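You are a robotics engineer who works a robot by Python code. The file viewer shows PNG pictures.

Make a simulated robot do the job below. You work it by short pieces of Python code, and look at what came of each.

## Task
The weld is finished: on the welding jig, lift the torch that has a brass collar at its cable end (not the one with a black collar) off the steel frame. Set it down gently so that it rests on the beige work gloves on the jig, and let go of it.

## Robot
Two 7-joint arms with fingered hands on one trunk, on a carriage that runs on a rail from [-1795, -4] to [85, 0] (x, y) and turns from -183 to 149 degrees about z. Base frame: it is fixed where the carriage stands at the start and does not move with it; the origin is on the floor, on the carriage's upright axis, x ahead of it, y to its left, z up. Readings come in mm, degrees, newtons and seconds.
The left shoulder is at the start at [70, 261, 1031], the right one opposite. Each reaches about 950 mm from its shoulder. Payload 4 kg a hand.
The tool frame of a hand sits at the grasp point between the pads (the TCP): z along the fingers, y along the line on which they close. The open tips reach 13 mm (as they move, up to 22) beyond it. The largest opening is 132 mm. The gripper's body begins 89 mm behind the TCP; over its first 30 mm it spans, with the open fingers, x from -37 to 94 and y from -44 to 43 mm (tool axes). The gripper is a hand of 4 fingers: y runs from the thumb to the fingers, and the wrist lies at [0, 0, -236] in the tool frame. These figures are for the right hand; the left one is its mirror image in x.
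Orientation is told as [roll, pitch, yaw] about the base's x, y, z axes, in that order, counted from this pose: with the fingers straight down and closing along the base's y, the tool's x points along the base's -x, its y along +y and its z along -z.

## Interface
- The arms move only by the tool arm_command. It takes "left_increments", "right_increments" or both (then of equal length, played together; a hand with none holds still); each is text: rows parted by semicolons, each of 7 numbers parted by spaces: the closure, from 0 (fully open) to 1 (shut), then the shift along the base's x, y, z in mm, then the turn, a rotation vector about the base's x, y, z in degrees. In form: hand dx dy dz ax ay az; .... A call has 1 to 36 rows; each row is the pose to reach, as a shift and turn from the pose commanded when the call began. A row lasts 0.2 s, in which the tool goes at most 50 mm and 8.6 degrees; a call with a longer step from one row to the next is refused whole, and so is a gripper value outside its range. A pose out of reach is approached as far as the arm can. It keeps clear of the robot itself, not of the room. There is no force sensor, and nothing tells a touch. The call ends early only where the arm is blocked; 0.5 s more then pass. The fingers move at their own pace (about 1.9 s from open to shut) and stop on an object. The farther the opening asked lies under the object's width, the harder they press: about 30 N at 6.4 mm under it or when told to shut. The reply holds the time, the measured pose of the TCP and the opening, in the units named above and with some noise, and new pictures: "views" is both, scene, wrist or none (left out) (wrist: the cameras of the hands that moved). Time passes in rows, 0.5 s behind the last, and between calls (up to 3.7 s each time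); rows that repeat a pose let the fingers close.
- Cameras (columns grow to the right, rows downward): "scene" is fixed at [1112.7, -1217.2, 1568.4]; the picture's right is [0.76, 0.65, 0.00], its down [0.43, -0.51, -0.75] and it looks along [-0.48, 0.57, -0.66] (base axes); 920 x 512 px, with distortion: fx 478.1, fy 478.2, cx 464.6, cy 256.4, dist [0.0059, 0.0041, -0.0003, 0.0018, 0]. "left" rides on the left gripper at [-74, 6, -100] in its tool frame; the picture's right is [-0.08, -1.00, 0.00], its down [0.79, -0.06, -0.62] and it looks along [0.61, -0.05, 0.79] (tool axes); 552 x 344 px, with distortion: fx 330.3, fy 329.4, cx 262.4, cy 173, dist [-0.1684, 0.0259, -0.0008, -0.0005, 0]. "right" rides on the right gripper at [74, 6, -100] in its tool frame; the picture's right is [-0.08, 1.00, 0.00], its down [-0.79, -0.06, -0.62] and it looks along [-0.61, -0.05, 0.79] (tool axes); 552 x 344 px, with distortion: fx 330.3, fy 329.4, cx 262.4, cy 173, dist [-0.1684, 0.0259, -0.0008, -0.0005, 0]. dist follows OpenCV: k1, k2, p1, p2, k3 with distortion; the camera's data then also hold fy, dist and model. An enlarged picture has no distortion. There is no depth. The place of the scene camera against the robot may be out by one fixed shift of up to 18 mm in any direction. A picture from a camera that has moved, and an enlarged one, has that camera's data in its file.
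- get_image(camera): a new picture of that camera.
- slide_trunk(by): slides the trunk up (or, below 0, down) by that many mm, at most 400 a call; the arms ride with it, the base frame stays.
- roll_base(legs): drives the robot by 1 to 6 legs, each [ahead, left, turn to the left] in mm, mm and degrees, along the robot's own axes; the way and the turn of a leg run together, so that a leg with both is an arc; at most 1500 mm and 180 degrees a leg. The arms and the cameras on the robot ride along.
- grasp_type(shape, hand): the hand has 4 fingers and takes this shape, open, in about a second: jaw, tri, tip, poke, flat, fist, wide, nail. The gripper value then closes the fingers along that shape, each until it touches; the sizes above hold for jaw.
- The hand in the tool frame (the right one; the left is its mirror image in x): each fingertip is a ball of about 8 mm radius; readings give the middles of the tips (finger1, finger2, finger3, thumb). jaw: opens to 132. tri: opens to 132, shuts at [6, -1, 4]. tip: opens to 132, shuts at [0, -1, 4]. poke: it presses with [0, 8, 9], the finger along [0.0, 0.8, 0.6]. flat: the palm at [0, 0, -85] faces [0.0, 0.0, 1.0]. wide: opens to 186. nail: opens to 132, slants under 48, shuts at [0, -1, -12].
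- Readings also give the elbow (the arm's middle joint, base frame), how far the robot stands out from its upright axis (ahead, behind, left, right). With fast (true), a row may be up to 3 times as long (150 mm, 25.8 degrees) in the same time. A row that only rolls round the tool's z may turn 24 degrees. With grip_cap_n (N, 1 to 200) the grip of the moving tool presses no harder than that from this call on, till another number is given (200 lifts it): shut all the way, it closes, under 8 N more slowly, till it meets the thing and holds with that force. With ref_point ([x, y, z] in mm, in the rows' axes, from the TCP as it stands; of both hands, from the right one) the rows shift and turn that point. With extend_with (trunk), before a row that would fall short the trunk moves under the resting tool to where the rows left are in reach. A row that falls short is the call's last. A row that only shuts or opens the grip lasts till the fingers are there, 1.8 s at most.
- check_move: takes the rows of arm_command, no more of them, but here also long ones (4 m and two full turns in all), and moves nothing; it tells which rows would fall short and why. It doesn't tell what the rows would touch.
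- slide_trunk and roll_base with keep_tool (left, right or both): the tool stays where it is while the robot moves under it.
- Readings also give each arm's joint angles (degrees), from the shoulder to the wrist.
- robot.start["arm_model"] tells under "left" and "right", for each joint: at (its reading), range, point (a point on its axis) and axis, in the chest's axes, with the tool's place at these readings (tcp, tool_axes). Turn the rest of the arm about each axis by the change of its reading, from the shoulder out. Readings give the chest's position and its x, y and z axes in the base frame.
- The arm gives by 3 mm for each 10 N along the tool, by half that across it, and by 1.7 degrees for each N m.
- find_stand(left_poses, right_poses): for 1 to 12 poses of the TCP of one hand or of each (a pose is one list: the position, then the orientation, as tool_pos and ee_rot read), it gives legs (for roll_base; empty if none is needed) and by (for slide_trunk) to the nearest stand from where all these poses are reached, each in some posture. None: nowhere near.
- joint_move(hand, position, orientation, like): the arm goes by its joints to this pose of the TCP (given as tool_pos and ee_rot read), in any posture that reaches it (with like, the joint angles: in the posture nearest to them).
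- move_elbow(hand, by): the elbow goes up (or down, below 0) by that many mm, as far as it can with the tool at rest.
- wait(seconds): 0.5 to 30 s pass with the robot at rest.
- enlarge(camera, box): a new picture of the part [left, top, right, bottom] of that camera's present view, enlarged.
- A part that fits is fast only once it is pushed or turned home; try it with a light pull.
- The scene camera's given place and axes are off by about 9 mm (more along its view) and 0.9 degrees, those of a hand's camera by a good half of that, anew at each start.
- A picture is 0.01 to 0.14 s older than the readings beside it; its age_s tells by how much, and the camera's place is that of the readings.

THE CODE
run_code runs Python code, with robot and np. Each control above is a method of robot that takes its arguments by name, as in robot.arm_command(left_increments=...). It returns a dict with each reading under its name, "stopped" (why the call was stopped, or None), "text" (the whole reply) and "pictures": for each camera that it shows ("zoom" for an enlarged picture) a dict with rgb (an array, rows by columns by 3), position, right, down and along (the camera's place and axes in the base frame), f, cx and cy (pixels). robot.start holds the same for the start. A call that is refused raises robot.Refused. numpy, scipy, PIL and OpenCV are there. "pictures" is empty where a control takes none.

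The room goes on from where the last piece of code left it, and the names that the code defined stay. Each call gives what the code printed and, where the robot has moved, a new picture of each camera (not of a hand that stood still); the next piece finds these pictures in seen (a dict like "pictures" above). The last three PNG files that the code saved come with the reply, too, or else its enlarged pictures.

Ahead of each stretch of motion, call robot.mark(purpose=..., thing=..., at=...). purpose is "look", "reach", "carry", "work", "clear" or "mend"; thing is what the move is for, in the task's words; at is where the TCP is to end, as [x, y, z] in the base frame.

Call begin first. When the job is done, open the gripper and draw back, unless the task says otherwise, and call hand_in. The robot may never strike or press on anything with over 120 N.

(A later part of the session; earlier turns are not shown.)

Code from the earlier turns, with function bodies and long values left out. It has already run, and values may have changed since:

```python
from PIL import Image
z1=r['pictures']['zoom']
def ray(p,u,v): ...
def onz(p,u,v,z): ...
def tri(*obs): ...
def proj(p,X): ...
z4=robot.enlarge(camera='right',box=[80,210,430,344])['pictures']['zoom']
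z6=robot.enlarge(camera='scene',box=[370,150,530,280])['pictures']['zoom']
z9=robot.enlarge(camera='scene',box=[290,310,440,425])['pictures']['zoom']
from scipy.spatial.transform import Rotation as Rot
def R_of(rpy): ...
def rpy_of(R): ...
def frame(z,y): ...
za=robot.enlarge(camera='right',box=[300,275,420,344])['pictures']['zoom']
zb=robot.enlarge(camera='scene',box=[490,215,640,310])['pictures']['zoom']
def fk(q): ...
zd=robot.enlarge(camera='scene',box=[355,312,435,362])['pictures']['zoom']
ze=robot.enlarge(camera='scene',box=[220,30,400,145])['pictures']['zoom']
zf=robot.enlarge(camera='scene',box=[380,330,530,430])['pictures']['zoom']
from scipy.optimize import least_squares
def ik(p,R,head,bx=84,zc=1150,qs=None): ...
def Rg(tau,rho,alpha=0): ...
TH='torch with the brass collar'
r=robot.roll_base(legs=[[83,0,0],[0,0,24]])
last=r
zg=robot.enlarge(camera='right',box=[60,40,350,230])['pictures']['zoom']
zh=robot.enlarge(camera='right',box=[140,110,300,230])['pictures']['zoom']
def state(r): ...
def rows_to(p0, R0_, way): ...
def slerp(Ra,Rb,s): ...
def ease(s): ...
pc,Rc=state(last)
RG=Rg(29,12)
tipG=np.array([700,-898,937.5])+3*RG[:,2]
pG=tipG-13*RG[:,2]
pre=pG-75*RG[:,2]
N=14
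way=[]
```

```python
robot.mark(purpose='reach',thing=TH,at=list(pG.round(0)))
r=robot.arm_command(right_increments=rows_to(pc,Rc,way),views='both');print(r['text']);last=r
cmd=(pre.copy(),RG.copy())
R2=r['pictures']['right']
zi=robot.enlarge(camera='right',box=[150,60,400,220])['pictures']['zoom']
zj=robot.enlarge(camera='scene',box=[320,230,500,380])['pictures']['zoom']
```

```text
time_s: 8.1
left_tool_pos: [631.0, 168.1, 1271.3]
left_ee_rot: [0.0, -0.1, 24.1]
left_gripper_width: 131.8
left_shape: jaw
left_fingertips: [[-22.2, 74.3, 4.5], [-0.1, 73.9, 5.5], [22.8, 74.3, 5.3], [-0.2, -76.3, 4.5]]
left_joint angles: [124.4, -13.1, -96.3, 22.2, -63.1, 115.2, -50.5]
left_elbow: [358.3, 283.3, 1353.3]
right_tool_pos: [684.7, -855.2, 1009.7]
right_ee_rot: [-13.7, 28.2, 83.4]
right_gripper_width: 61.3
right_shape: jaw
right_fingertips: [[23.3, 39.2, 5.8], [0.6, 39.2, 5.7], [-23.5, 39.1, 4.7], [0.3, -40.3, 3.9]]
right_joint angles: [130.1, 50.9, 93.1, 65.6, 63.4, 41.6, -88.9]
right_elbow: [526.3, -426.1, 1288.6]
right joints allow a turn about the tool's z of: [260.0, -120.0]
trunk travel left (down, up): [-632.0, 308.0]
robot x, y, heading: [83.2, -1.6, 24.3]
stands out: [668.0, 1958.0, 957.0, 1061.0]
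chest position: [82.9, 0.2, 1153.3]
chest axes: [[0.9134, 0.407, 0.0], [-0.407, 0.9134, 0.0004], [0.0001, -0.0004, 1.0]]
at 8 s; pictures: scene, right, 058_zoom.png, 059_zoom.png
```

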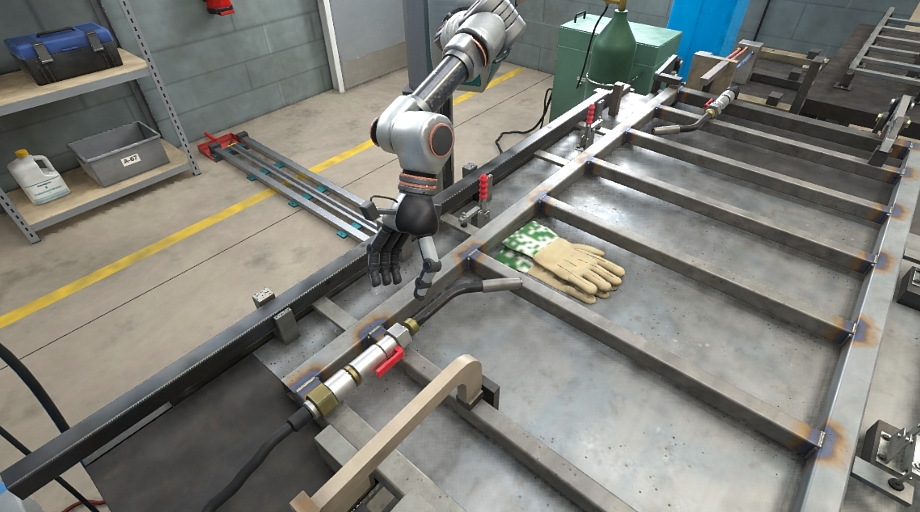

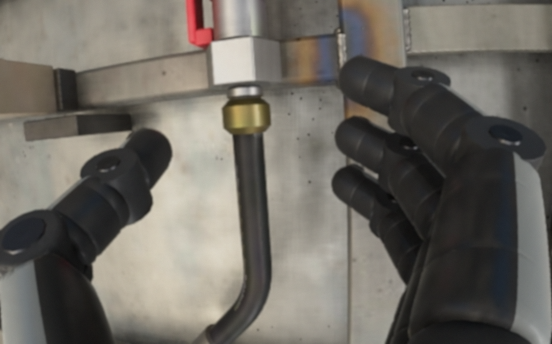

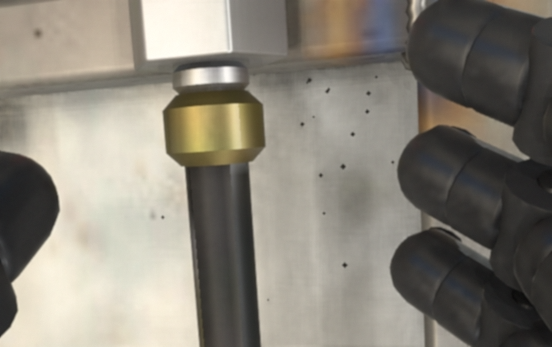

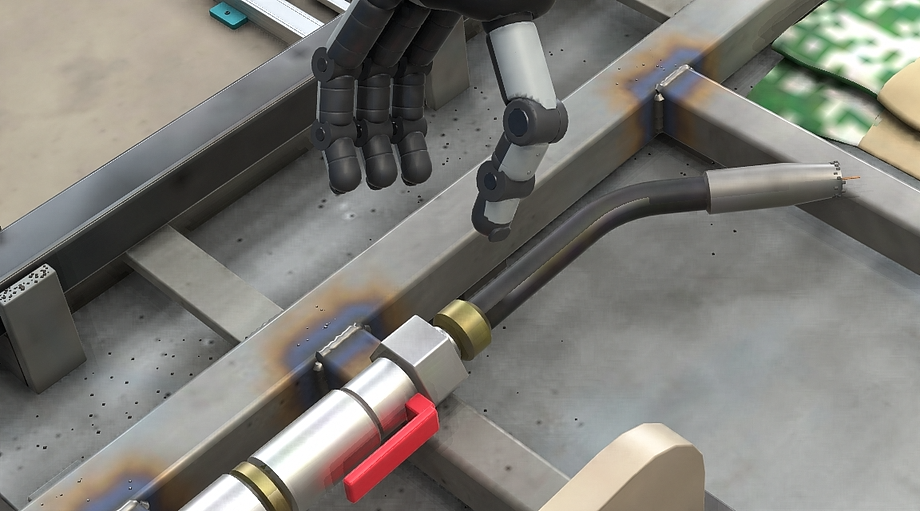

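```python
zk=robot.enlarge(camera='right',box=[175,0,355,112])['pictures']['zoom']
pm,Rm=state(last)
tips=[pm+Rm@np.array(t) for t in last['right_fingertips']]
for t in tips: print(t.round(1),'scene',proj(zj,t).round(0),'wrist',proj(R2,t).round(0),proj(zi,t).round(0))
print('tri tips',tri((zj,345,176),(zi,455,45)),tri((zj,380,173),(zi,443,170)),tri((zj,416,168),(zi,430,268)))
```

```text
[ 645.1 -878.4 1007.6] scene [361. 188.] wrist [367.  95.] [469.  80.]
[ 647.3 -858.5  996.9] scene [397. 184.] wrist [361. 148.] [454. 194.]
[ 649.7 -836.9  986.4] scene [433. 177.] wrist [355. 195.] [442. 293.]
[ 724.8 -857.4 1014.9] scene [509. 231.] wrist [161. 164.] [ 35. 226.]
tri tips (array([ 646.3, -884.6, 1021.2]), [2.3, 2.3]) (array([ 648.3, -865.6, 1010.9]), [2.2, 2.2]) (array([ 651.3, -846.6, 1002.1]), [1.4, 1.4])
at 8 s; pictures: 061_zoom.png
```

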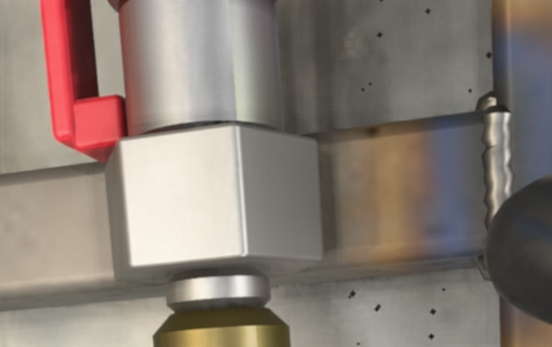

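```python
st=robot.start
pS,RS=state(st)
tipsS=[pS+RS@np.array(t) for t in st['right_fingertips']]
# (picture, kind, tool rotation)
W0=RS;W1=Rc;W2=Rm
def cor(p,kind,x):
    q=dict(p);q.pop('rgb',None)
    if kind is None: dp=x[0:3];dr=x[3:6]
    else: dp=kind@x[6:9];dr=kind@x[9:12]
    M=Rot.from_rotvec(np.radians(dr)).as_matrix()
    q['position']=np.array(p['position'])+dp
    for k in('right','down','along'): q[k]=M@np.array(p[k])
    return q
P={
'weld':[(z6,None,549,402,1),(z4,W0,336,235,1),(zg,W1,175,63,1)],
'weld3':[(z6,None,823,185,1),(zg,W1,503,170,1)],
's1':[(zb,None,419,266,1),(za,W0,204,294,1),(zh,W1,218,164,1)],
's2':[(zb,None,454,237,1),(za,W0,249,301,1),(zh,W1,251,181,1)],
's2e':[(zb,None,523,276,1),(za,W0,236,331,1),(zh,W1,234,220,1)],
's3':[(zb,None,529,234,1),(za,W0,290,318,1),(zh,W1,280,215,1)],
's3e':[(zb,None,724,335,1),(zh,W1,245,309,1)],
's1e':[(zb,None,593,379,1),(zh,W1,160,264,1)],
's4e':[(zb,None,743,285,1),(zh,W1,291,314,1)],
'cuffr':[(zb,None,298,33,1),(zh,W1,469,29,1)],
'tip':[(zb,None,232,363,1.5),(zg,W1,117,221,1.5),(z4,W0,320,304,1.5)],
'nozb':[(z1,None,647,93,1.5),(z4,W0,274,291,1.5),(zg,W1,43,152,1.5)],
'A':[(zd,None,378,190,.5),(zk,W2,236,125,.5)],
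'B':[(zd,None,481,108,.5),(zk,W2,243,259,.5)],
'C':[(zd,None,579,177,.5),(zk,W2,129,266,.5)],
'D':[(zd,None,478,263,.5),(zk,W2,117,140,.5)],
'trig':[(zd,None,537,384,.7),(zk,W2,56,137,.7)],
'ring':[(z1,None,462,196,1.5),(z4,W0,137,283,2),(zi,W2,214,128,1.5)],
'weld2':[(zd,None,250,180,1),(zk,W2,497,170,1.5),(z4,W0,96,242,2)],
'bolt':[(z6,None,514,246,1),(za,W0,183,153,1)],
'post':[(z6,None,205,270,1.5),(z4,W0,257,161,1.5)],
}
K=[(zj,None,345,177,tips[0]),(zj,None,380,174,tips[1]),(zj,None,416,168,tips[2]),(zj,None,491,218,tips[3]),
   (zi,W2,456,46,tips[0]),(zi,W2,443,171,tips[1]),(zi,W2,431,270,tips[2]),(zi,W2,12,199,tips[3]),
   (ze,None,620,377,tipsS[0] if tipsS[0][0]>tipsS[2][0] else tipsS[2]),(ze,None,590,365,tipsS[1]),(ze,None,352,464,tipsS[3])]
names=list(P)
X0=np.array([tri(*[(p,u,v) for p,k,u,v,s in P[n]])[0] for n in names])
def perp(p,u,v,X):
    o,d=ray(p,u,v);w=X-o;return w-d*(w@d)
def res(x):
    out=[x[0:3]/11,x[3:6]/0.6,x[6:9]/3.5,x[9:12]/0.35]
    for i,n in enumerate(names):
        for p,k,u,v,s in P[n]: out.append(perp(cor(p,k,x),u,v,x[12+3*i:15+3*i])/s)
    for p,k,u,v,X in K: out.append(perp(cor(p,k,x),u,v,X)/1.2)
    return np.concatenate(out)
sol=least_squares(res,np.r_[np.zeros(12),X0.ravel()],diff_step=None)
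xs=sol.x;print(xs[:12].round(2),np.sqrt(np.mean(sol.fun**2)))
PT={n:xs[12+3*i:15+3*i] for i,n in enumerate(names)}
for n in names: print(n,PT[n].round(1),[round(float(np.linalg.norm(perp(cor(p,k,xs),u,v,PT[n]))),1) for p,k,u,v,s in P[n]])
print([round(float(np.linalg.norm(perp(cor(p,k,xs),u,v,X))),1) for p,k,u,v,X in K])
```

```text
[14.5   2.15 -7.1  -0.03  0.59 -0.06 -7.79  2.27  2.26 -0.25  0.15 -0.3 ] 0.3780309455407106
weld [ 651.4 -633.7  915.6] [0.7, 1.1, 1.1]
weld3 [ 651.1 -372.2  914.4] [0.7, 0.7]
s1 [ 794.1 -529.2  890.1] [0.0, 0.1, 0.1]
s2 [ 797.1 -508.9  892.9] [0.1, 0.4, 0.4]
s2e [ 829.  -511.3  892.4] [0.2, 0.2, 0.2]
s3 [ 817.7 -487.1  891.6] [0.2, 0.4, 0.4]
s3e [ 902.2 -487.4  888.6] [0.3, 0.3]
s1e [ 877.5 -545.   893.2] [0.3, 0.3]
s4e [ 895.4 -459.   890. ] [0.2, 0.2]
cuffr [ 671.4 -428.9  885.8] [0.1, 0.1]
tip [ 792.1 -657.9  933.6] [0.3, 0.9, 0.9]
nozb [ 742.9 -713.   935.3] [1.3, 1.8, 0.6]
A [ 696.8 -910.4  953.6] [0.0, 0.0]
B [ 697.  -887.3  953.3] [0.4, 0.4]
C [ 719.7 -887.7  953.4] [0.0, 0.0]
D [ 720.  -910.5  953.5] [0.1, 0.1]
trig [ 737.4 -915.7  942.4] [0.1, 0.1]
ring [ 708.3 -869.7  935.5] [0.6, 1.0, 0.5]
weld2 [ 651.1 -904.6  915.5] [0.8, 0.2, 3.2]
bolt [ 571.6 -567.3  941.9] [0.1, 0.1]
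post [ 462.2 -698.9  948.8] [0.4, 0.4]
[0.9, 0.2, 0.6, 0.6, 0.5, 0.6, 0.9, 1.5, 0.4, 0.8, 0.7]
at 8 s; pictures: none, as the robot has not moved
```

```python
AX=np.array([708.4,-897.5,933.5])
pG=AX+(3.0-5.2)*RG[:,2]+0.5*RG[:,1]
off=pm-cmd[0];print(off,pG)
tgt=pG-0.7*off
way=[]
for s in (0.25,0.55,0.78,0.93,1.0):
    lat=tgt-cmd[0];al=(lat@RG[:,2])*RG[:,2];lat=lat-al
    way.append((0.565,cmd[0]+al*s+lat*min(1,s*1.9),RG))
print(robot.check_move(right_increments=rows_to(*cmd,way))['text'])
robot.mark(purpose='reach',thing=TH,at=list(pG.round(0)))
r=robot.arm_command(right_increments=rows_to(*cmd,way),views='both');last=r
cmd=(tgt.copy(),RG.copy())
def show(r):
    for k in('stopped','right_tool_pos','right_ee_rot','right_gripper_width','right_fingertips','right_joint angles','chest position'): print(k,r[k])
    p,R=state(r);print('tips',[(p+R@np.array(t)).round(1) for t in r['right_fingertips']])
show(r)
zl=robot.enlarge(camera='scene',box=[345,280,465,380])['pictures']['zoom']
```

```text
[ 0.15671128  1.59118228 -0.51810929] [ 707.51087014 -896.43341884  935.27815992]
every row is in reach
right fingertips at the last pose, as now bent (base frame): [[668.0, -919.0, 935.0], [670.0, -899.0, 924.0], [673.0, -879.0, 913.0], [747.0, -898.0, 942.0]]
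stopped None
right_tool_pos [706.9, -896.8, 937.0]
right_ee_rot [-13.9, 28.3, 83.4]
right_gripper_width 56.7
right_fingertips [[22.4, 36.0, 5.1], [-0.7, 36.1, 5.3], [-22.7, 36.1, 4.7], [0.3, -37.6, 3.8]]
right_joint angles [114.1, 65.8, 103.5, 41.1, 61.7, 44.6, -77.0]
chest position [82.7, 1.4, 1154.5]
tips [array([ 670.4, -918.9,  935.6]), array([ 672.7, -898.8,  924.5]), array([ 674.8, -879.3,  914.6]), array([ 744.3, -898.8,  941.8])]
at 9 s; pictures: scene, right, 064_zoom.png
```

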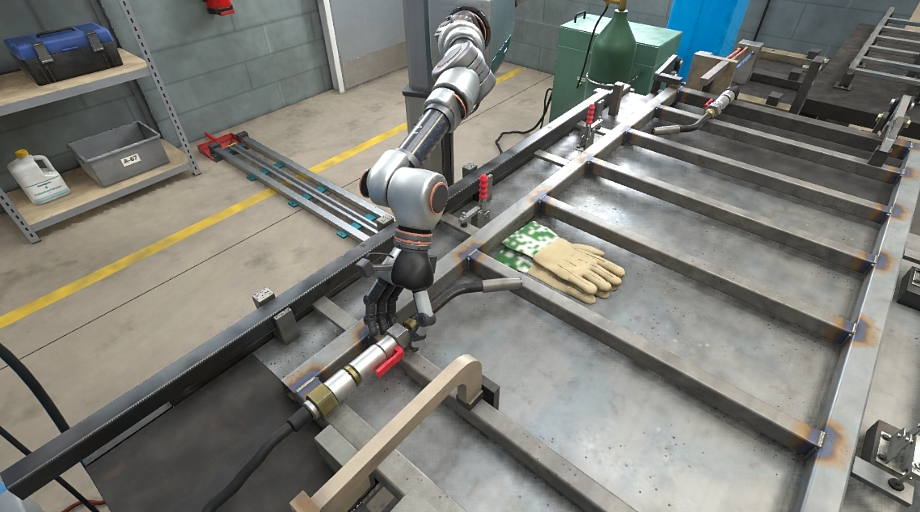

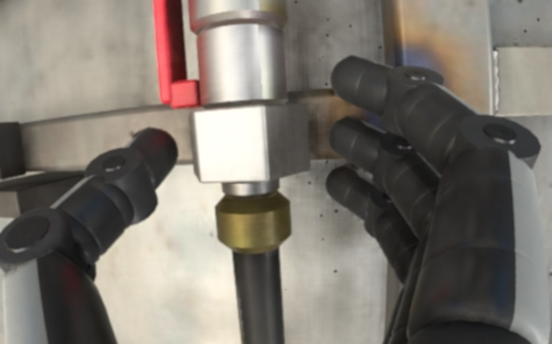

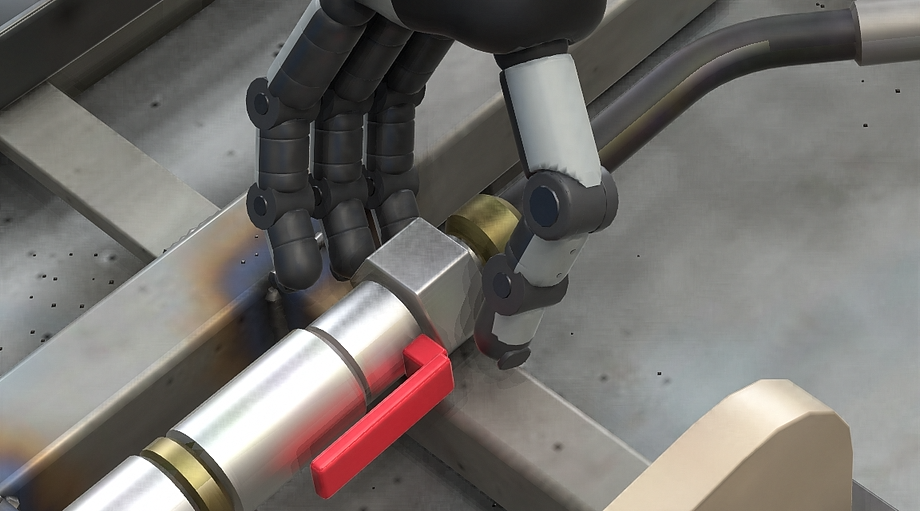

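```python
robot.mark(purpose='reach',thing=TH,at=[707,-896,935])
tgt=cmd[0]+np.array([0.3,0.3,-2.0])
r=robot.arm_command(right_increments=rows_to(*cmd,[(0.62,tgt,RG),(1.0,tgt,RG)]),views='both');last=r
cmd=(tgt.copy(),RG.copy());show(r)
zl=robot.enlarge(camera='scene',box=[345,280,465,380])['pictures']['zoom']
RH0=r['pictures']['right']
```

```text
stopped None
right_tool_pos [708.7, -895.5, 935.4]
right_ee_rot [-14.0, 28.3, 83.3]
right_gripper_width 36.9
right_fingertips [[23.0, 23.8, 4.2], [0.2, 29.0, 4.4], [-23.2, 19.3, 3.7], [0.5, -24.3, 1.3]]
right_joint angles [113.8, 65.9, 104.0, 41.0, 61.7, 44.4, -77.1]
chest position [82.7, 1.2, 1154.5]
tips [array([ 683.9, -917.7,  937.6]), array([ 681.2, -897.8,  925.6]), array([ 692.9, -877. ,  917.1]), array([ 732.6, -896.6,  939.7])]
at 11 s; pictures: scene, right, 067_zoom.png
```

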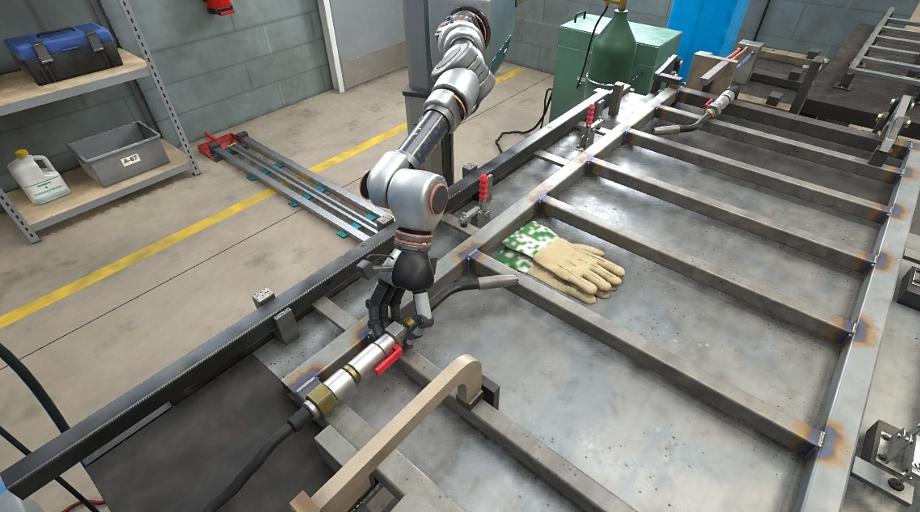

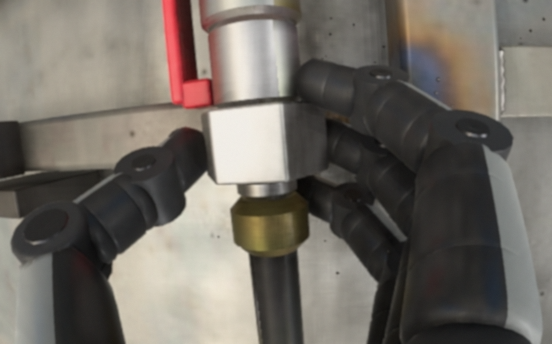

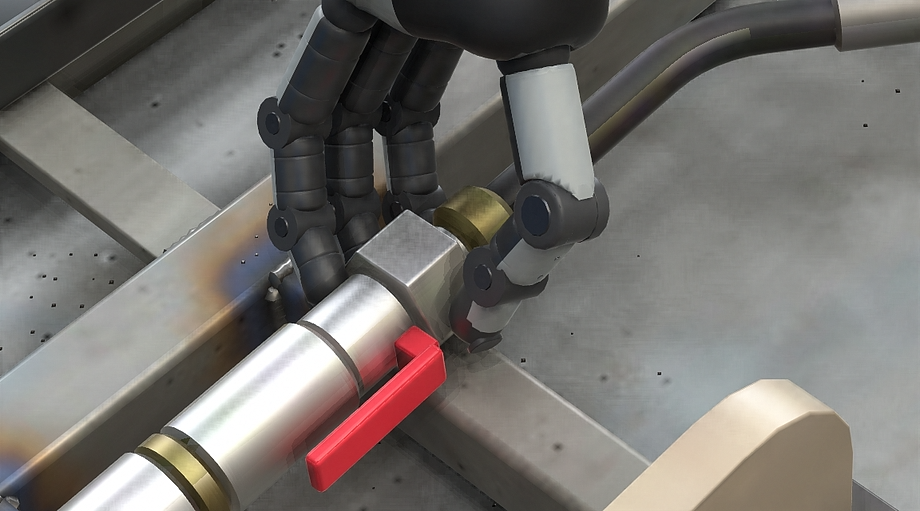

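```python
robot.mark(purpose='carry',thing=TH,at=[705,-888,980])
way=[(1.0,cmd[0]+np.array([-3*s*s,7*s*s,45*s]),RG) for s in (0.08,0.22,0.42,0.65,0.86,1.0)]
r=robot.arm_command(right_increments=rows_to(*cmd,way),views='both');last=r
cmd=(way[-1][1].copy(),RG.copy());show(r)
zm=robot.enlarge(camera='scene',box=[230,230,560,480])['pictures']['zoom']
```

```text
stopped None
right_tool_pos [703.6, -892.3, 975.4]
right_ee_rot [-13.6, 27.6, 83.5]
right_gripper_width 32.0
right_fingertips [[23.2, 24.0, 6.2], [-0.5, 30.2, 4.9], [-23.3, 15.9, 2.9], [0.4, -22.4, 1.9]]
right_joint angles [121.2, 62.0, 95.8, 45.8, 62.4, 47.1, -79.2]
chest position [84.2, -3.0, 1155.1]
tips [array([ 678.9, -915.6,  975.8]), array([ 675. , -894.1,  964.7]), array([ 690.9, -873.1,  958.8]), array([ 725.8, -893.6,  978.6])]
at 12 s; pictures: scene, right, left, 070_zoom.png
```

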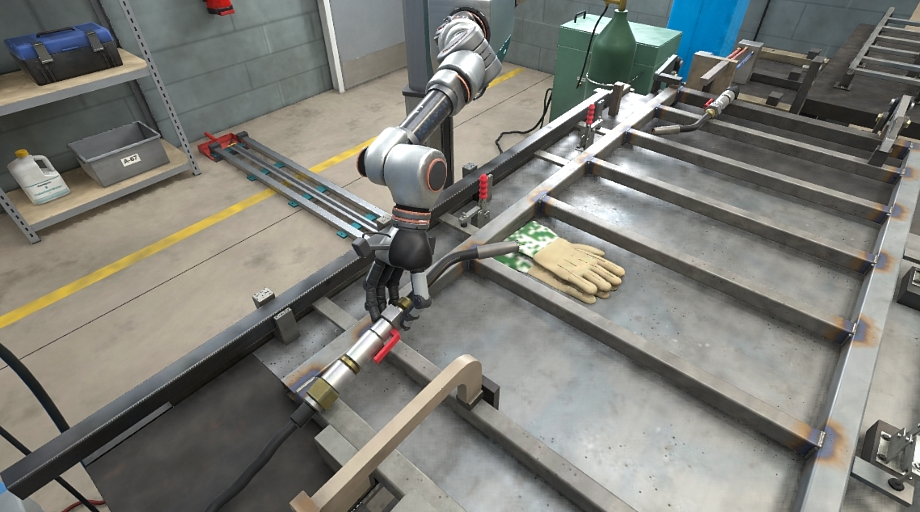

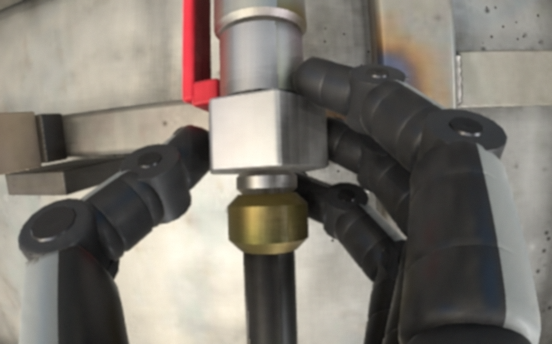

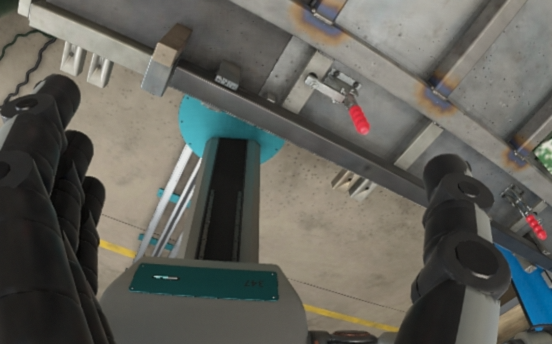

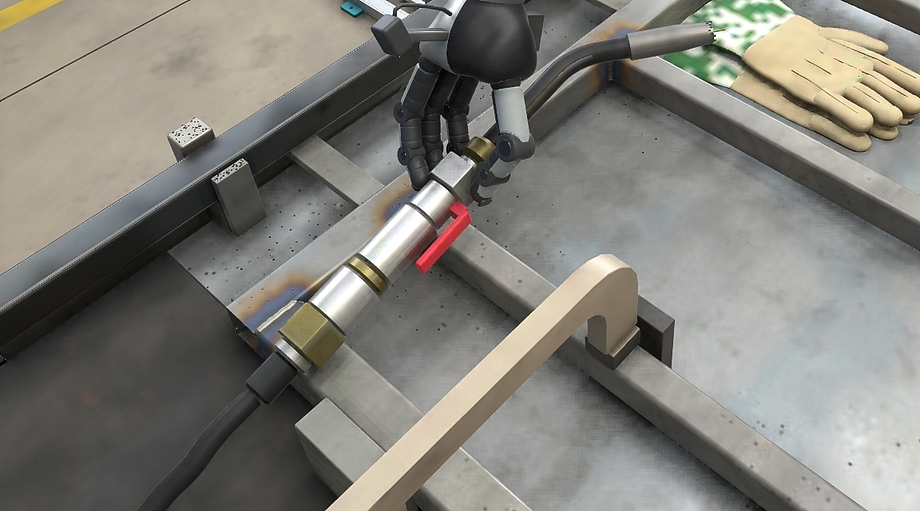

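```python
print(last['text'])
zn=robot.enlarge(camera='right',box=[130,20,410,270])
print(zn.keys())
zn=zn['pictures']['zoom']
zo=robot.enlarge(camera='scene',box=[290,290,450,425])['pictures']['zoom']
zp=robot.enlarge(camera='scene',box=[400,220,540,320])['pictures']['zoom']
g=robot.get_image(camera='right');print(g['text'])
```

```text
time_s: 12.4
left_tool_pos: [631.6, 166.2, 1270.9]
left_ee_rot: [0.1, -0.1, 24.1]
left_gripper_width: 131.8
left_shape: jaw
left_fingertips: [[-22.2, 74.3, 4.5], [-0.1, 73.9, 5.5], [22.8, 74.3, 5.3], [-0.2, -76.3, 4.5]]
left_joint angles: [124.4, -13.1, -96.3, 22.1, -63.1, 115.3, -50.5]
left_elbow: [358.3, 283.3, 1353.3]
right_tool_pos: [703.6, -892.3, 975.4]
right_ee_rot: [-13.6, 27.6, 83.5]
right_gripper_width: 32.0
right_shape: jaw
right_fingertips: [[23.2, 24.0, 6.2], [-0.5, 30.2, 4.9], [-23.3, 15.9, 2.9], [0.4, -22.4, 1.9]]
right_joint angles: [121.2, 62.0, 95.8, 45.8, 62.4, 47.1, -79.2]
right_elbow: [511.3, -471.9, 1230.5]
right joints allow a turn about the tool's z of: [250.0, -110.0]
trunk travel left (down, up): [-632.0, 308.0]
robot x, y, heading: [83.2, -1.6, 24.3]
stands out: [668.0, 1958.0, 957.0, 1093.0]
chest position: [84.2, -3.0, 1155.1]
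chest axes: [[0.9135, 0.4069, 0.0], [-0.4069, 0.9135, 0.0025], [0.001, -0.0023, 1.0]]
dict_keys(['stopped', 'text', '1.29 times; it has an f, cx and cy of its own', 'pictures'])
taken
at 12 s; pictures: 072_zoom.png, 073_zoom.png, 074_zoom.png
```

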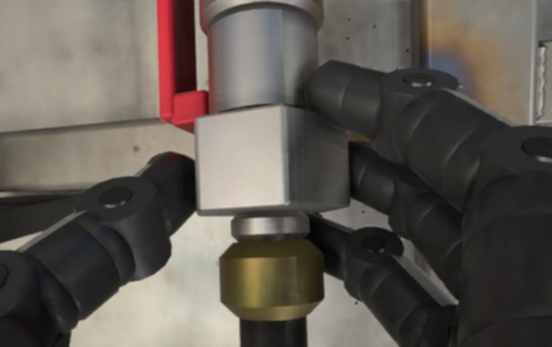

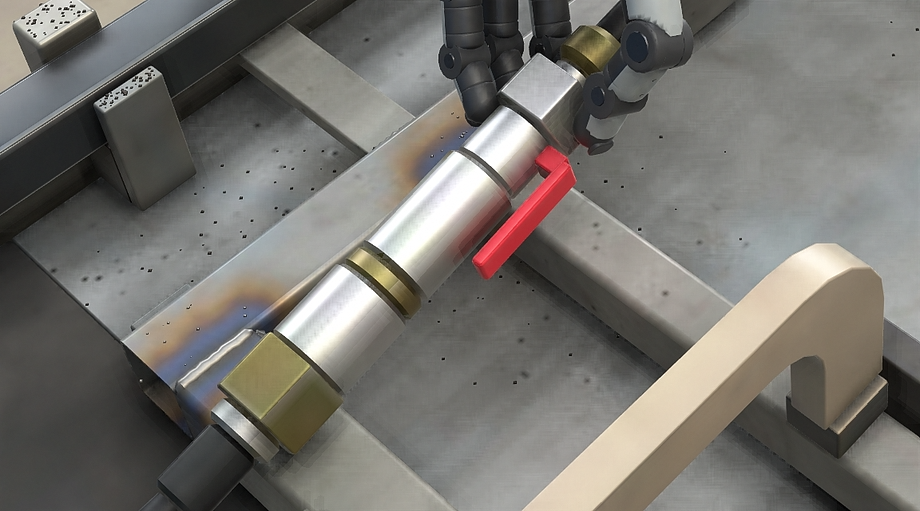

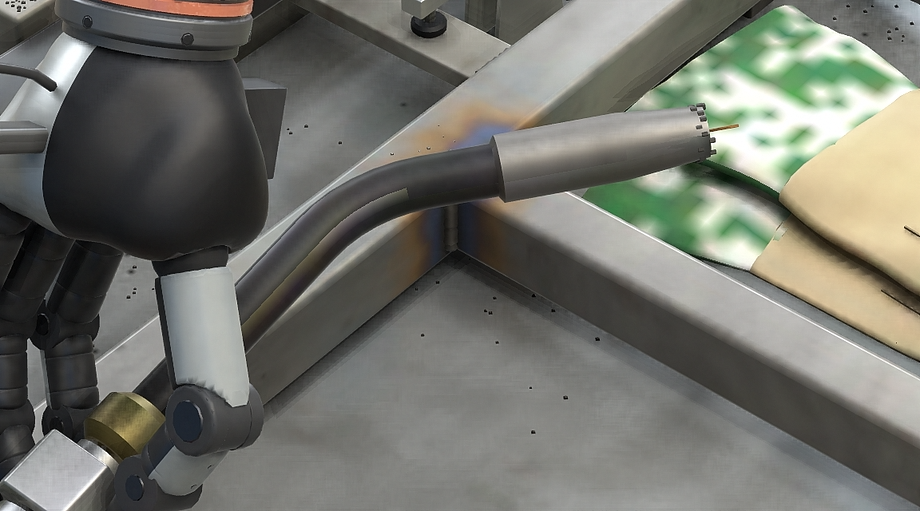

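```python
C=lambda p,k=None: cor(p,k,xs)
O=np.array([708.4,-899,933.5])
for zt in (953.5,955.5,957.5):
    print(zt,[(onz(C(z9),u,v,zt)-O).round(1) for u,v in [(198,392),(268,327),(316,362),(246,425)]])
for n,(u,v) in dict(bend=(575,108),ring=(462,196),groove=(388,258),midring=(313,320),brasshex=(236,381),back=(205,408),boot=(165,445)).items():
    print(n,(onz(C(z1),u,v,933.5)-O).round(0))
print('trigger end',(onz(C(zf),66,214,942)-O).round(1))
MP={n:PT[n]-O for n in('A','B','C','D','trig','tip','nozb','ring')}
for n,(u,v) in zip(('bA','bB','bC','bD'),[(198,392),(268,327),(316,362),(246,425)]): MP[n]=onz(C(z9),u,v,955)-O
def fitpose(obs,p0,Rinit=np.eye(3)):
    def f(x):
        R=Rot.from_rotvec(x[3:]).as_matrix()
        return np.concatenate([perp(p,u,v,x[:3]+R@MP[n]) for p,n,u,v in obs])
    s=least_squares(f,np.r_[p0,Rot.from_matrix(Rinit).as_rotvec()])
    return s.x[:3],Rot.from_rotvec(s.x[3:]).as_matrix(),np.linalg.norm(s.fun.reshape(-1,3),axis=1).round(1)
pm,Rm=state(last)
a,b,c=C(zo),C(zp),C(zn,Rm)
obs=[(a,'A',500,95),(a,'B',535,54),(a,'C',577,80),(a,'D',542,121),(a,'bA',219,385),(a,'bB',272,333),(a,'bC',318,365),(a,'bD',265,420),(b,'tip',712,131),(b,'nozb',499,168),(c,'A',283,105),(c,'B',290,205),(c,'C',197,210),(c,'D',196,118),(c,'trig',161,120)]
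pT,RT,e=fitpose(obs,pm);print(pT.round(1),Rot.from_matrix(RT).as_euler('ZXY',degrees=True).round(1),e)
for t in last['right_fingertips']: print((RT.T@(pm+Rm@np.array(t)-pT)).round(1))
print('palm corner',(RT.T@(pm+Rm@np.array([-37,0,-89])-pT)).round(1))
print('end tube',[onz(C(z9),u,v,913.5).round(0) for u,v in [(360,408),(470,510),(235,490),(255,510),(88,315)]])
```

```text
953.5 [array([  -8.6, -172.9,   20. ]), array([ -11.2, -143. ,   20. ]), array([  11.9, -141.1,   20. ]), array([  13.3, -170.2,   20. ])]
955.5 [array([  -7.2, -173.3,   22. ]), array([  -9.8, -143.5,   22. ]), array([  13.3, -141.7,   22. ]), array([  14.6, -170.7,   22. ])]
957.5 [array([  -5.8, -173.8,   24. ]), array([  -8.4, -144.1,   24. ]), array([  14.6, -142.3,   24. ]), array([  16. , -171.2,   24. ])]
bend [  3. 141.   0.]
ring [-1. 31.  0.]
groove [ -1. -36.   0.]
midring [ -1. -97.   0.]
brasshex [  -3. -153.    0.]
back [  -2. -176.    0.]
boot [  -0. -204.    0.]
trigger end [ 30.1 -70.9   8.5]
[ 700.  -896.1  972.6] [ 1.9 11.2  4.8] [2.1 1.9 0.4 1.  4.4 0.6 1.6 2.3 1.2 0.9 0.7 0.8 1.1 0.6 0.7]
[-22.2 -17.9   5. ]
[-24.1   1.2 -10.4]
[ -6.8  20.1 -18.7]
[25.3  2.8  7.7]
palm corner [-10.2  89.4  45.1]
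end tube [array([  720., -1030.,   913.]), array([  778., -1031.,   914.]), array([  712., -1077.,   913.]), array([  723., -1077.,   913.]), array([  615., -1069.,   914.])]
at 12 s; pictures: none, as the robot has not moved
```

```python
zq=robot.enlarge(camera='scene',box=[130,380,370,512])['pictures']['zoom']
zr=robot.enlarge(camera='scene',box=[275,365,375,432])['pictures']['zoom']
def crop(p,box,s,name):
    im=Image.fromarray(p['rgb']).crop(box);im=im.resize((im.width*s,im.height*s),Image.BICUBIC);return im
a=crop(z9,(160,300,390,500),4,'');a.save('before.png')
b=crop(zo,(170,300,400,500),4,'');b.save('after.png')
Image.fromarray(zr['rgb']).save('zr.png')
```

```text
at 12 s; pictures: before.png, after.png, zr.png
```

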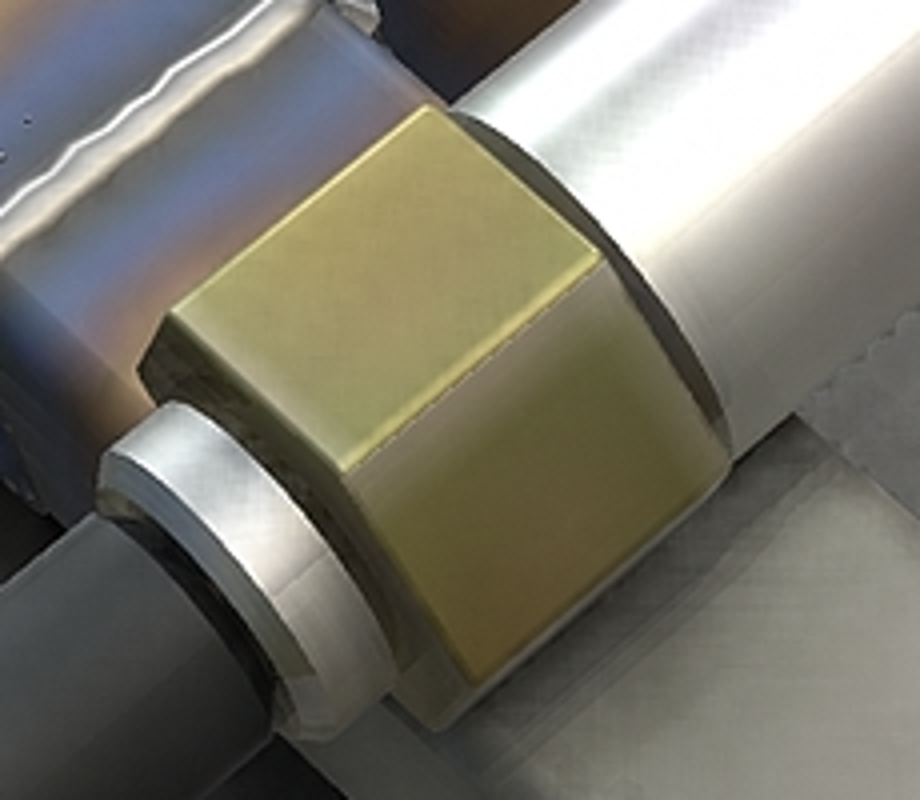

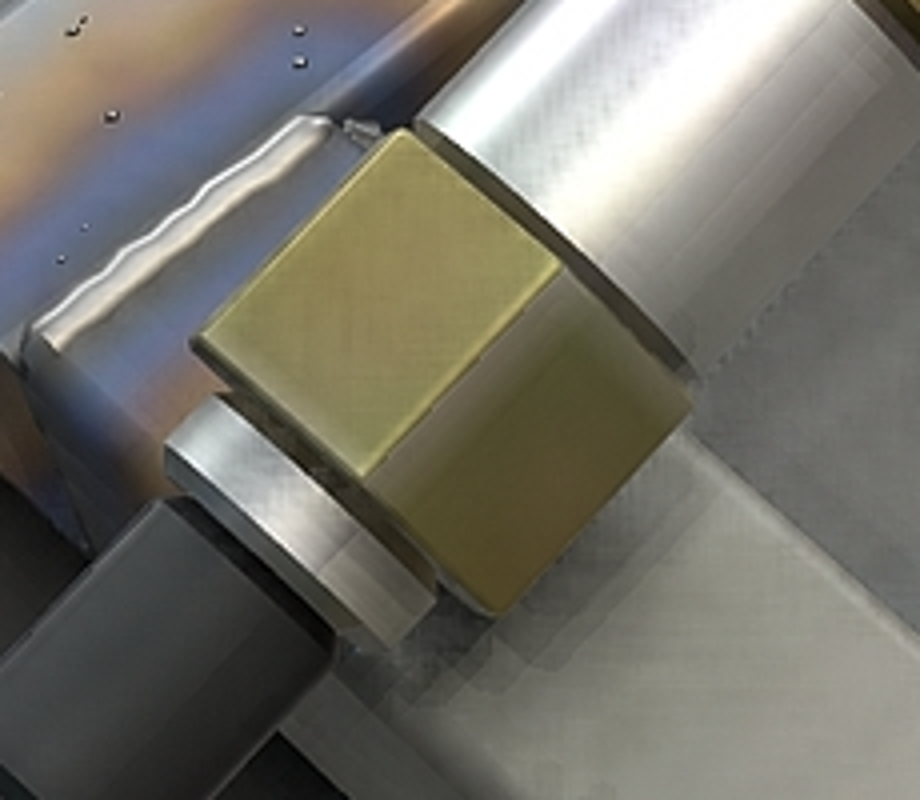

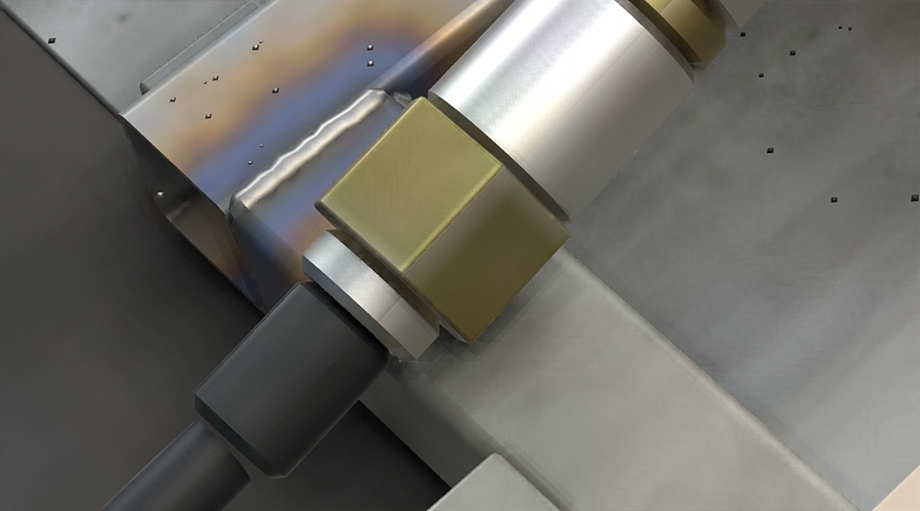

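```python
bef=dict(bA=(173,313),bB=(428,102),bC=(603,254),bD=(344,472),bE=(730,455),bF=(473,685))
aft=dict(bA=(192,338),bB=(403,126),bC=(564,265),bD=(364,478),bE=(693,403),bF=(496,615))
# regular hexagon model for the collar: half flat w, from y0 to y1, axis offsets
def hexm(x):
    w,y0,y1,dx,dz=x;h=w*np.sqrt(3)
    return dict(bA=[dx-w,y0,dz+h],bB=[dx-w,y1,dz+h],bC=[dx+w,y1,dz+h],bD=[dx+w,y0,dz+h],bE=[dx+2*w,y1,dz],bF=[dx+2*w,y0,dz])
def f(x):
    m=hexm(x);return np.concatenate([perp(C(z9),160+u/4-.375,300+v/4-.375,O+m[n]) for n,(u,v) in bef.items()]+[[(x[4]-x[0]*np.sqrt(3)+20)*3]])
s=least_squares(f,[12,-172,-143,0,0]);print(s.x.round(1),np.abs(s.fun).max().round(2))
MP.update({k:np.array(v) for k,v in hexm(s.x).items()})
a,b,c=C(zo),C(zp),C(zn,Rm)
obs=[(a,'A',500,95),(a,'B',535,54),(a,'C',577,80),(a,'D',542,121),(b,'tip',712,131),(b,'nozb',499,168),(c,'A',283,105),(c,'B',290,205),(c,'C',197,210),(c,'D',196,118),(c,'trig',161,120)]+[(a,n,170+u/4-.375,300+v/4-.375) for n,(u,v) in aft.items()]
pT,RT,e=fitpose(obs,pm);print(pT.round(1),Rot.from_matrix(RT).as_euler('ZXY',degrees=True).round(1),e)
w,y0,y1,dx,dz=s.x
for q in ([dx+w,y0,-20],[dx-w,y0,-20],[0,-183,-13.5],[0,-214,-13.5]): print((pT+RT@q).round(1))
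for t in last['right_fingertips']: print((RT.T@(pm+Rm@np.array(t)-pT)).round(1))
```

```text
[  11.3 -168.6 -142.3   -1.3   -0.5] 0.32
[ 699.8 -896.5  972.4] [ 1.6 12.   5.9] [1.4 1.5 0.6 0.4 1.  0.9 0.3 0.3 0.7 0.2 0.7 0.8 0.5 0.5 0.7 0.1 0.2]
[  712.1 -1056.8   917. ]
[  689.7 -1057.9   919.3]
[  703.3 -1072.7   921.4]
[  704.1 -1103.    914.9]
[-22.  -17.4   4.9]
[-23.8   1.4 -10.7]
[ -6.3  20.3 -19. ]
[25.4  3.4  8.3]
at 12 s; pictures: none, as the robot has not moved
```

```python
zs=robot.enlarge(camera='right',box=[170,0,350,112])['pictures']['zoom']
zt=robot.enlarge(camera='right',box=[180,232,360,344])['pictures']['zoom']
```

```text
at 12 s; pictures: 078_zoom.png, 079_zoom.png
```

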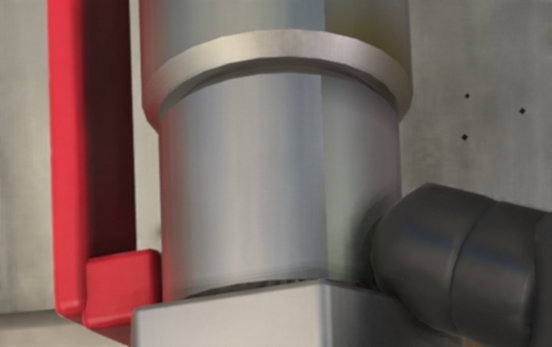

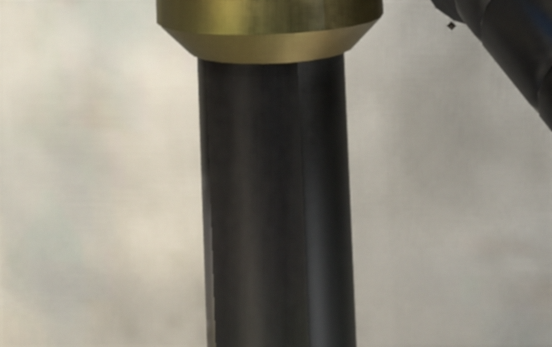

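```python
def linedist(p,u,v,P0,dv):
    o,d=ray(p,u,v);n=np.cross(d,dv);n/=np.linalg.norm(n);return (P0-o)@n
axd=np.array([1.3,155,0.0]);axd/=np.linalg.norm(axd)
print('initial',[round(linedist(C(zi,W2),u,v,O,axd),2) for u,v in [(230,340),(218,170)]],round(linedist(C(zk,W2),200,40,O,axd),2))
L=[(C(zs,Rm),274,5),(C(zs,Rm),279.5,150),(C(zt,Rm),271,70),(C(zt,Rm),281.5,340)]
print('now',[round(linedist(p,u,v,pT,RT@axd),2) for p,u,v in L])
def fitpose2(obs,L,p0,Rinit,wl=3):
    def f(x):
        R=Rot.from_rotvec(x[3:]).as_matrix()
        return np.concatenate([perp(p,u,v,x[:3]+R@MP[n]) for p,n,u,v in obs]+[[wl*linedist(p,u,v,x[:3],R@axd) for p,u,v in L]])
    s=least_squares(f,np.r_[p0,Rot.from_matrix(Rinit).as_rotvec()])
    return s.x[:3],Rot.from_rotvec(s.x[3:]).as_matrix(),np.abs(s.fun).max().round(1)
pT,RT,e=fitpose2(obs,L,pT,RT);print(pT.round(1),Rot.from_matrix(RT).as_euler('ZXY',degrees=True).round(1),e)
for q in ([dx+w,y0,-20],[dx-w,y0,-20],[0,-183,-13.5],[0,-214,-13.5]): print((pT+RT@q).round(1))
print([round(linedist(p,u,v,pT,RT@axd),2) for p,u,v in L])
```

```text
initial [np.float64(1.15), np.float64(0.71)] -0.29
now [np.float64(-0.4), np.float64(-0.4), np.float64(-0.49), np.float64(-0.45)]
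[ 700.2 -896.6  972.5] [ 1.6 11.9  5.3] 1.2
[  712.6 -1057.    917.4]
[  690.2 -1058.    919.4]
[  703.8 -1072.8   921.6]
[  704.6 -1103.2   915.2]
[np.float64(-0.02), np.float64(-0.02), np.float64(-0.11), np.float64(-0.07)]
at 12 s; pictures: none, as the robot has not moved
```

```python
robot.mark(purpose='carry',thing=TH,at=[703,-885,998])
way=[(1.0,cmd[0]+np.array([-1*s,4*s,20*s]),RG) for s in (0.15,0.45,0.8,1.0)]
r=robot.arm_command(right_increments=rows_to(*cmd,way),views='both');last=r
cmd=(way[-1][1].copy(),RG.copy());show(r);print(r['chest axes'])
zn=robot.enlarge(camera='right',box=[130,20,410,270])['pictures']['zoom']
zo=robot.enlarge(camera='scene',box=[290,290,450,425])['pictures']['zoom']
zp=robot.enlarge(camera='scene',box=[400,210,540,310])['pictures']['zoom']
```

```text
stopped None
right_tool_pos [703.6, -887.0, 995.2]
right_ee_rot [-13.6, 27.5, 83.5]
right_gripper_width 32.2
right_fingertips [[23.2, 24.0, 6.2], [-0.5, 30.2, 4.9], [-23.3, 15.9, 2.9], [0.4, -22.4, 1.9]]
right_joint angles [123.9, 60.1, 92.8, 47.7, 62.6, 48.4, -79.9]
chest position [84.2, -2.8, 1155.1]
tips [array([ 678.9, -910.3,  995.6]), array([ 675. , -888.8,  984.4]), array([ 690.9, -867.8,  978.6]), array([ 725.8, -888.3,  998.4])]
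[[0.9134, 0.4071, 0.0], [-0.4071, 0.9134, 0.0023], [0.001, -0.0021, 1.0]]
at 14 s; pictures: scene, right, 081_zoom.png, 082_zoom.png, 083_zoom.png
```

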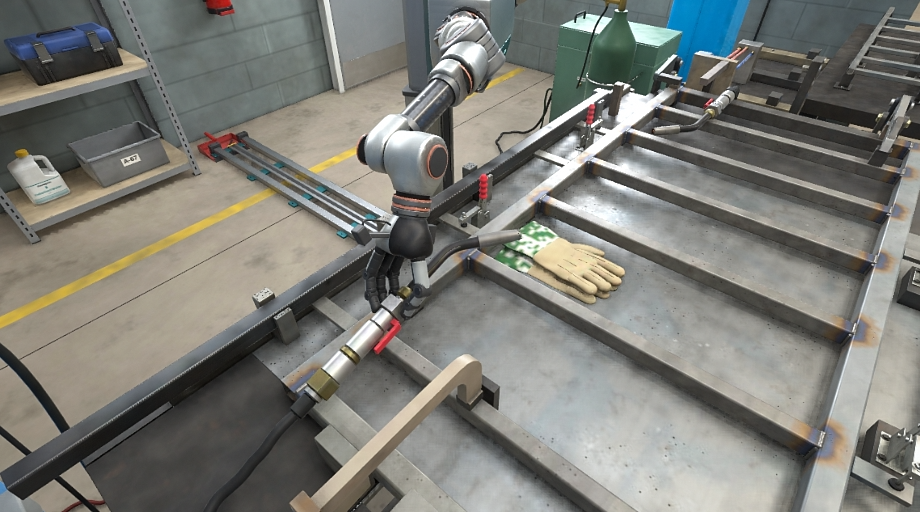

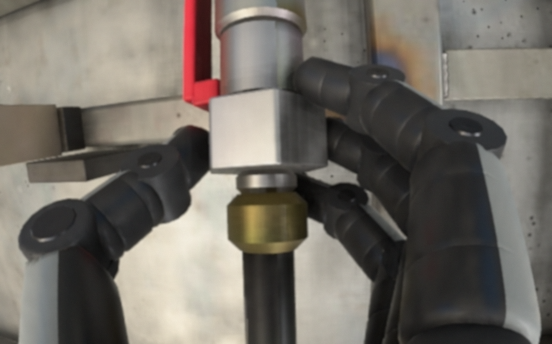

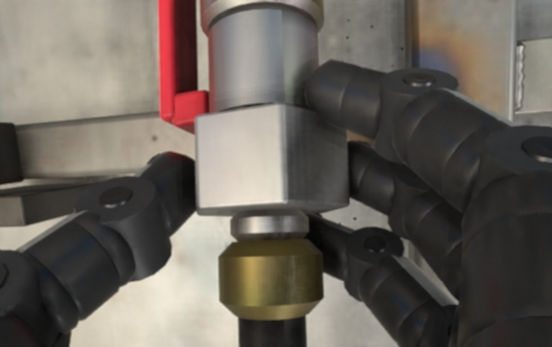

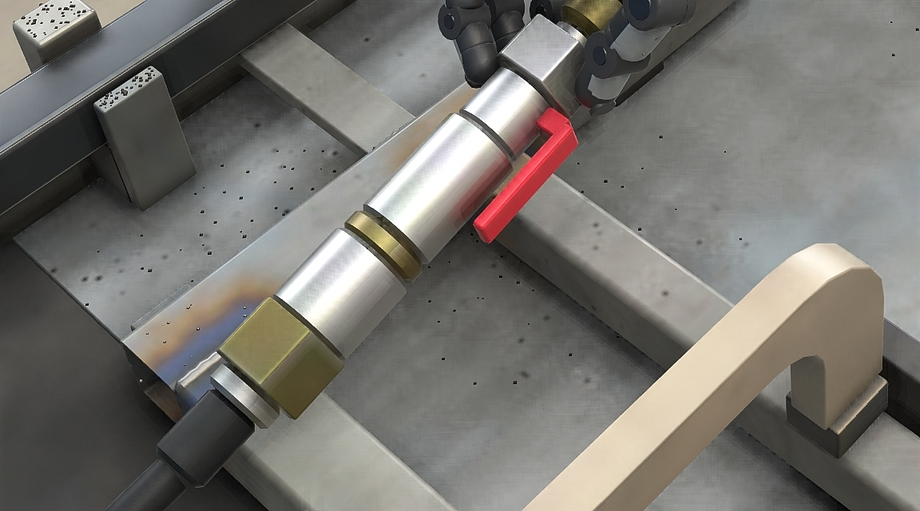

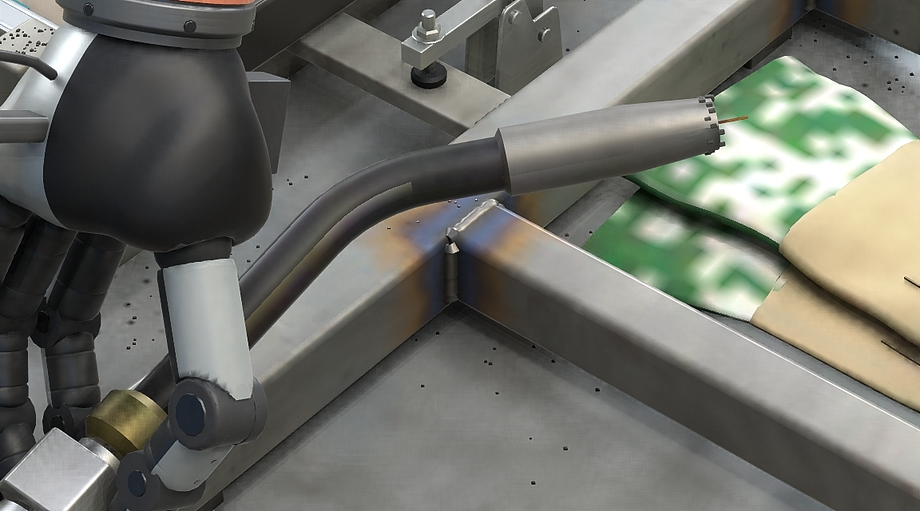

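```python
# torch in the commanded tool frame (taken at the previous pose, unchanged since)
pTn=pT+(np.array(last['right_tool_pos'])-pm)
relp=RG.T@(pTn-cmd[0]);relR=RG.T@RT
TAIL=np.array([0,-214,0.])
def Rz(a): return Rot.from_euler('z',a,degrees=True).as_matrix()
def hand_for(tail,Rh,relp=relp,relR=relR):
    return np.array(tail)-Rh@(relp+relR@TAIL)
tail0=pTn+RT@TAIL;print(pTn.round(1),tail0.round(1))
tail1=np.array([695,-790,968.])
N=13;way=[]
for i in range(1,N+1):
    x=i/N;s=0.25*x+0.75*(3*x*x-2*x**3)
    t=tail0+(tail1-tail0)*s;t[2]=tail0[2]+(tail1[2]-tail0[2])*min(1,(x*3))
    Rh=Rz(-20*s**1.6)@RG
    way.append((1.0,hand_for(t,Rh),Rh))
print(way[-1][1],max(np.linalg.norm(b[1]-a[1]) for a,b in zip([(0,cmd[0])]+way,way)))
print(robot.check_move(right_increments=rows_to(*cmd,way))['text'])
robot.mark(purpose='carry',thing=TH,at=[886,-462,916])
r=robot.arm_command(right_increments=rows_to(*cmd,way),views='both');last=r
cmd=(way[-1][1].copy(),way[-1][2].copy());show(r);print(r['chest axes'],rpy_of(cmd[1]))
zn=robot.enlarge(camera='right',box=[130,20,410,270])['pictures']['zoom']
zo=robot.enlarge(camera='scene',box=[180,190,640,512])['pictures']['zoom']
```

```text
[ 700.2 -891.3  992.3] [  705.9 -1100.6   948.2]
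[ 766.23821766 -587.81802365 1018.46832522] 32.70985513525023
every row is in reach
right fingertips at the last pose, as now bent (base frame): [[735.0, -600.0, 1020.0], [739.0, -580.0, 1009.0], [761.0, -565.0, 1003.0], [787.0, -595.0, 1022.0]]
stopped None
right_tool_pos [766.1, -590.3, 1016.1]
right_ee_rot [-13.3, 28.0, 64.3]
right_gripper_width 31.0
right_fingertips [[22.8, 23.1, 5.9], [0.3, 29.0, 4.6], [-23.3, 15.9, 2.9], [0.4, -22.4, 1.9]]
right_joint angles [113.1, 12.0, 97.6, 92.9, 59.1, 47.1, -50.2]
chest position [84.3, -2.5, 1155.1]
tips [array([ 736.1, -604. , 1017. ]), array([ 739.2, -583.5, 1006.4]), array([ 760.4, -568.1,  999.4]), array([ 786.7, -598.9, 1019.2])]
[[0.9135, 0.4069, -0.0002], [-0.4069, 0.9135, 0.0021], [0.001, -0.0018, 1.0]] [-13.659631    28.30827493  63.42581787]
at 17 s; pictures: scene, right, 087_zoom.png, 088_zoom.png
```

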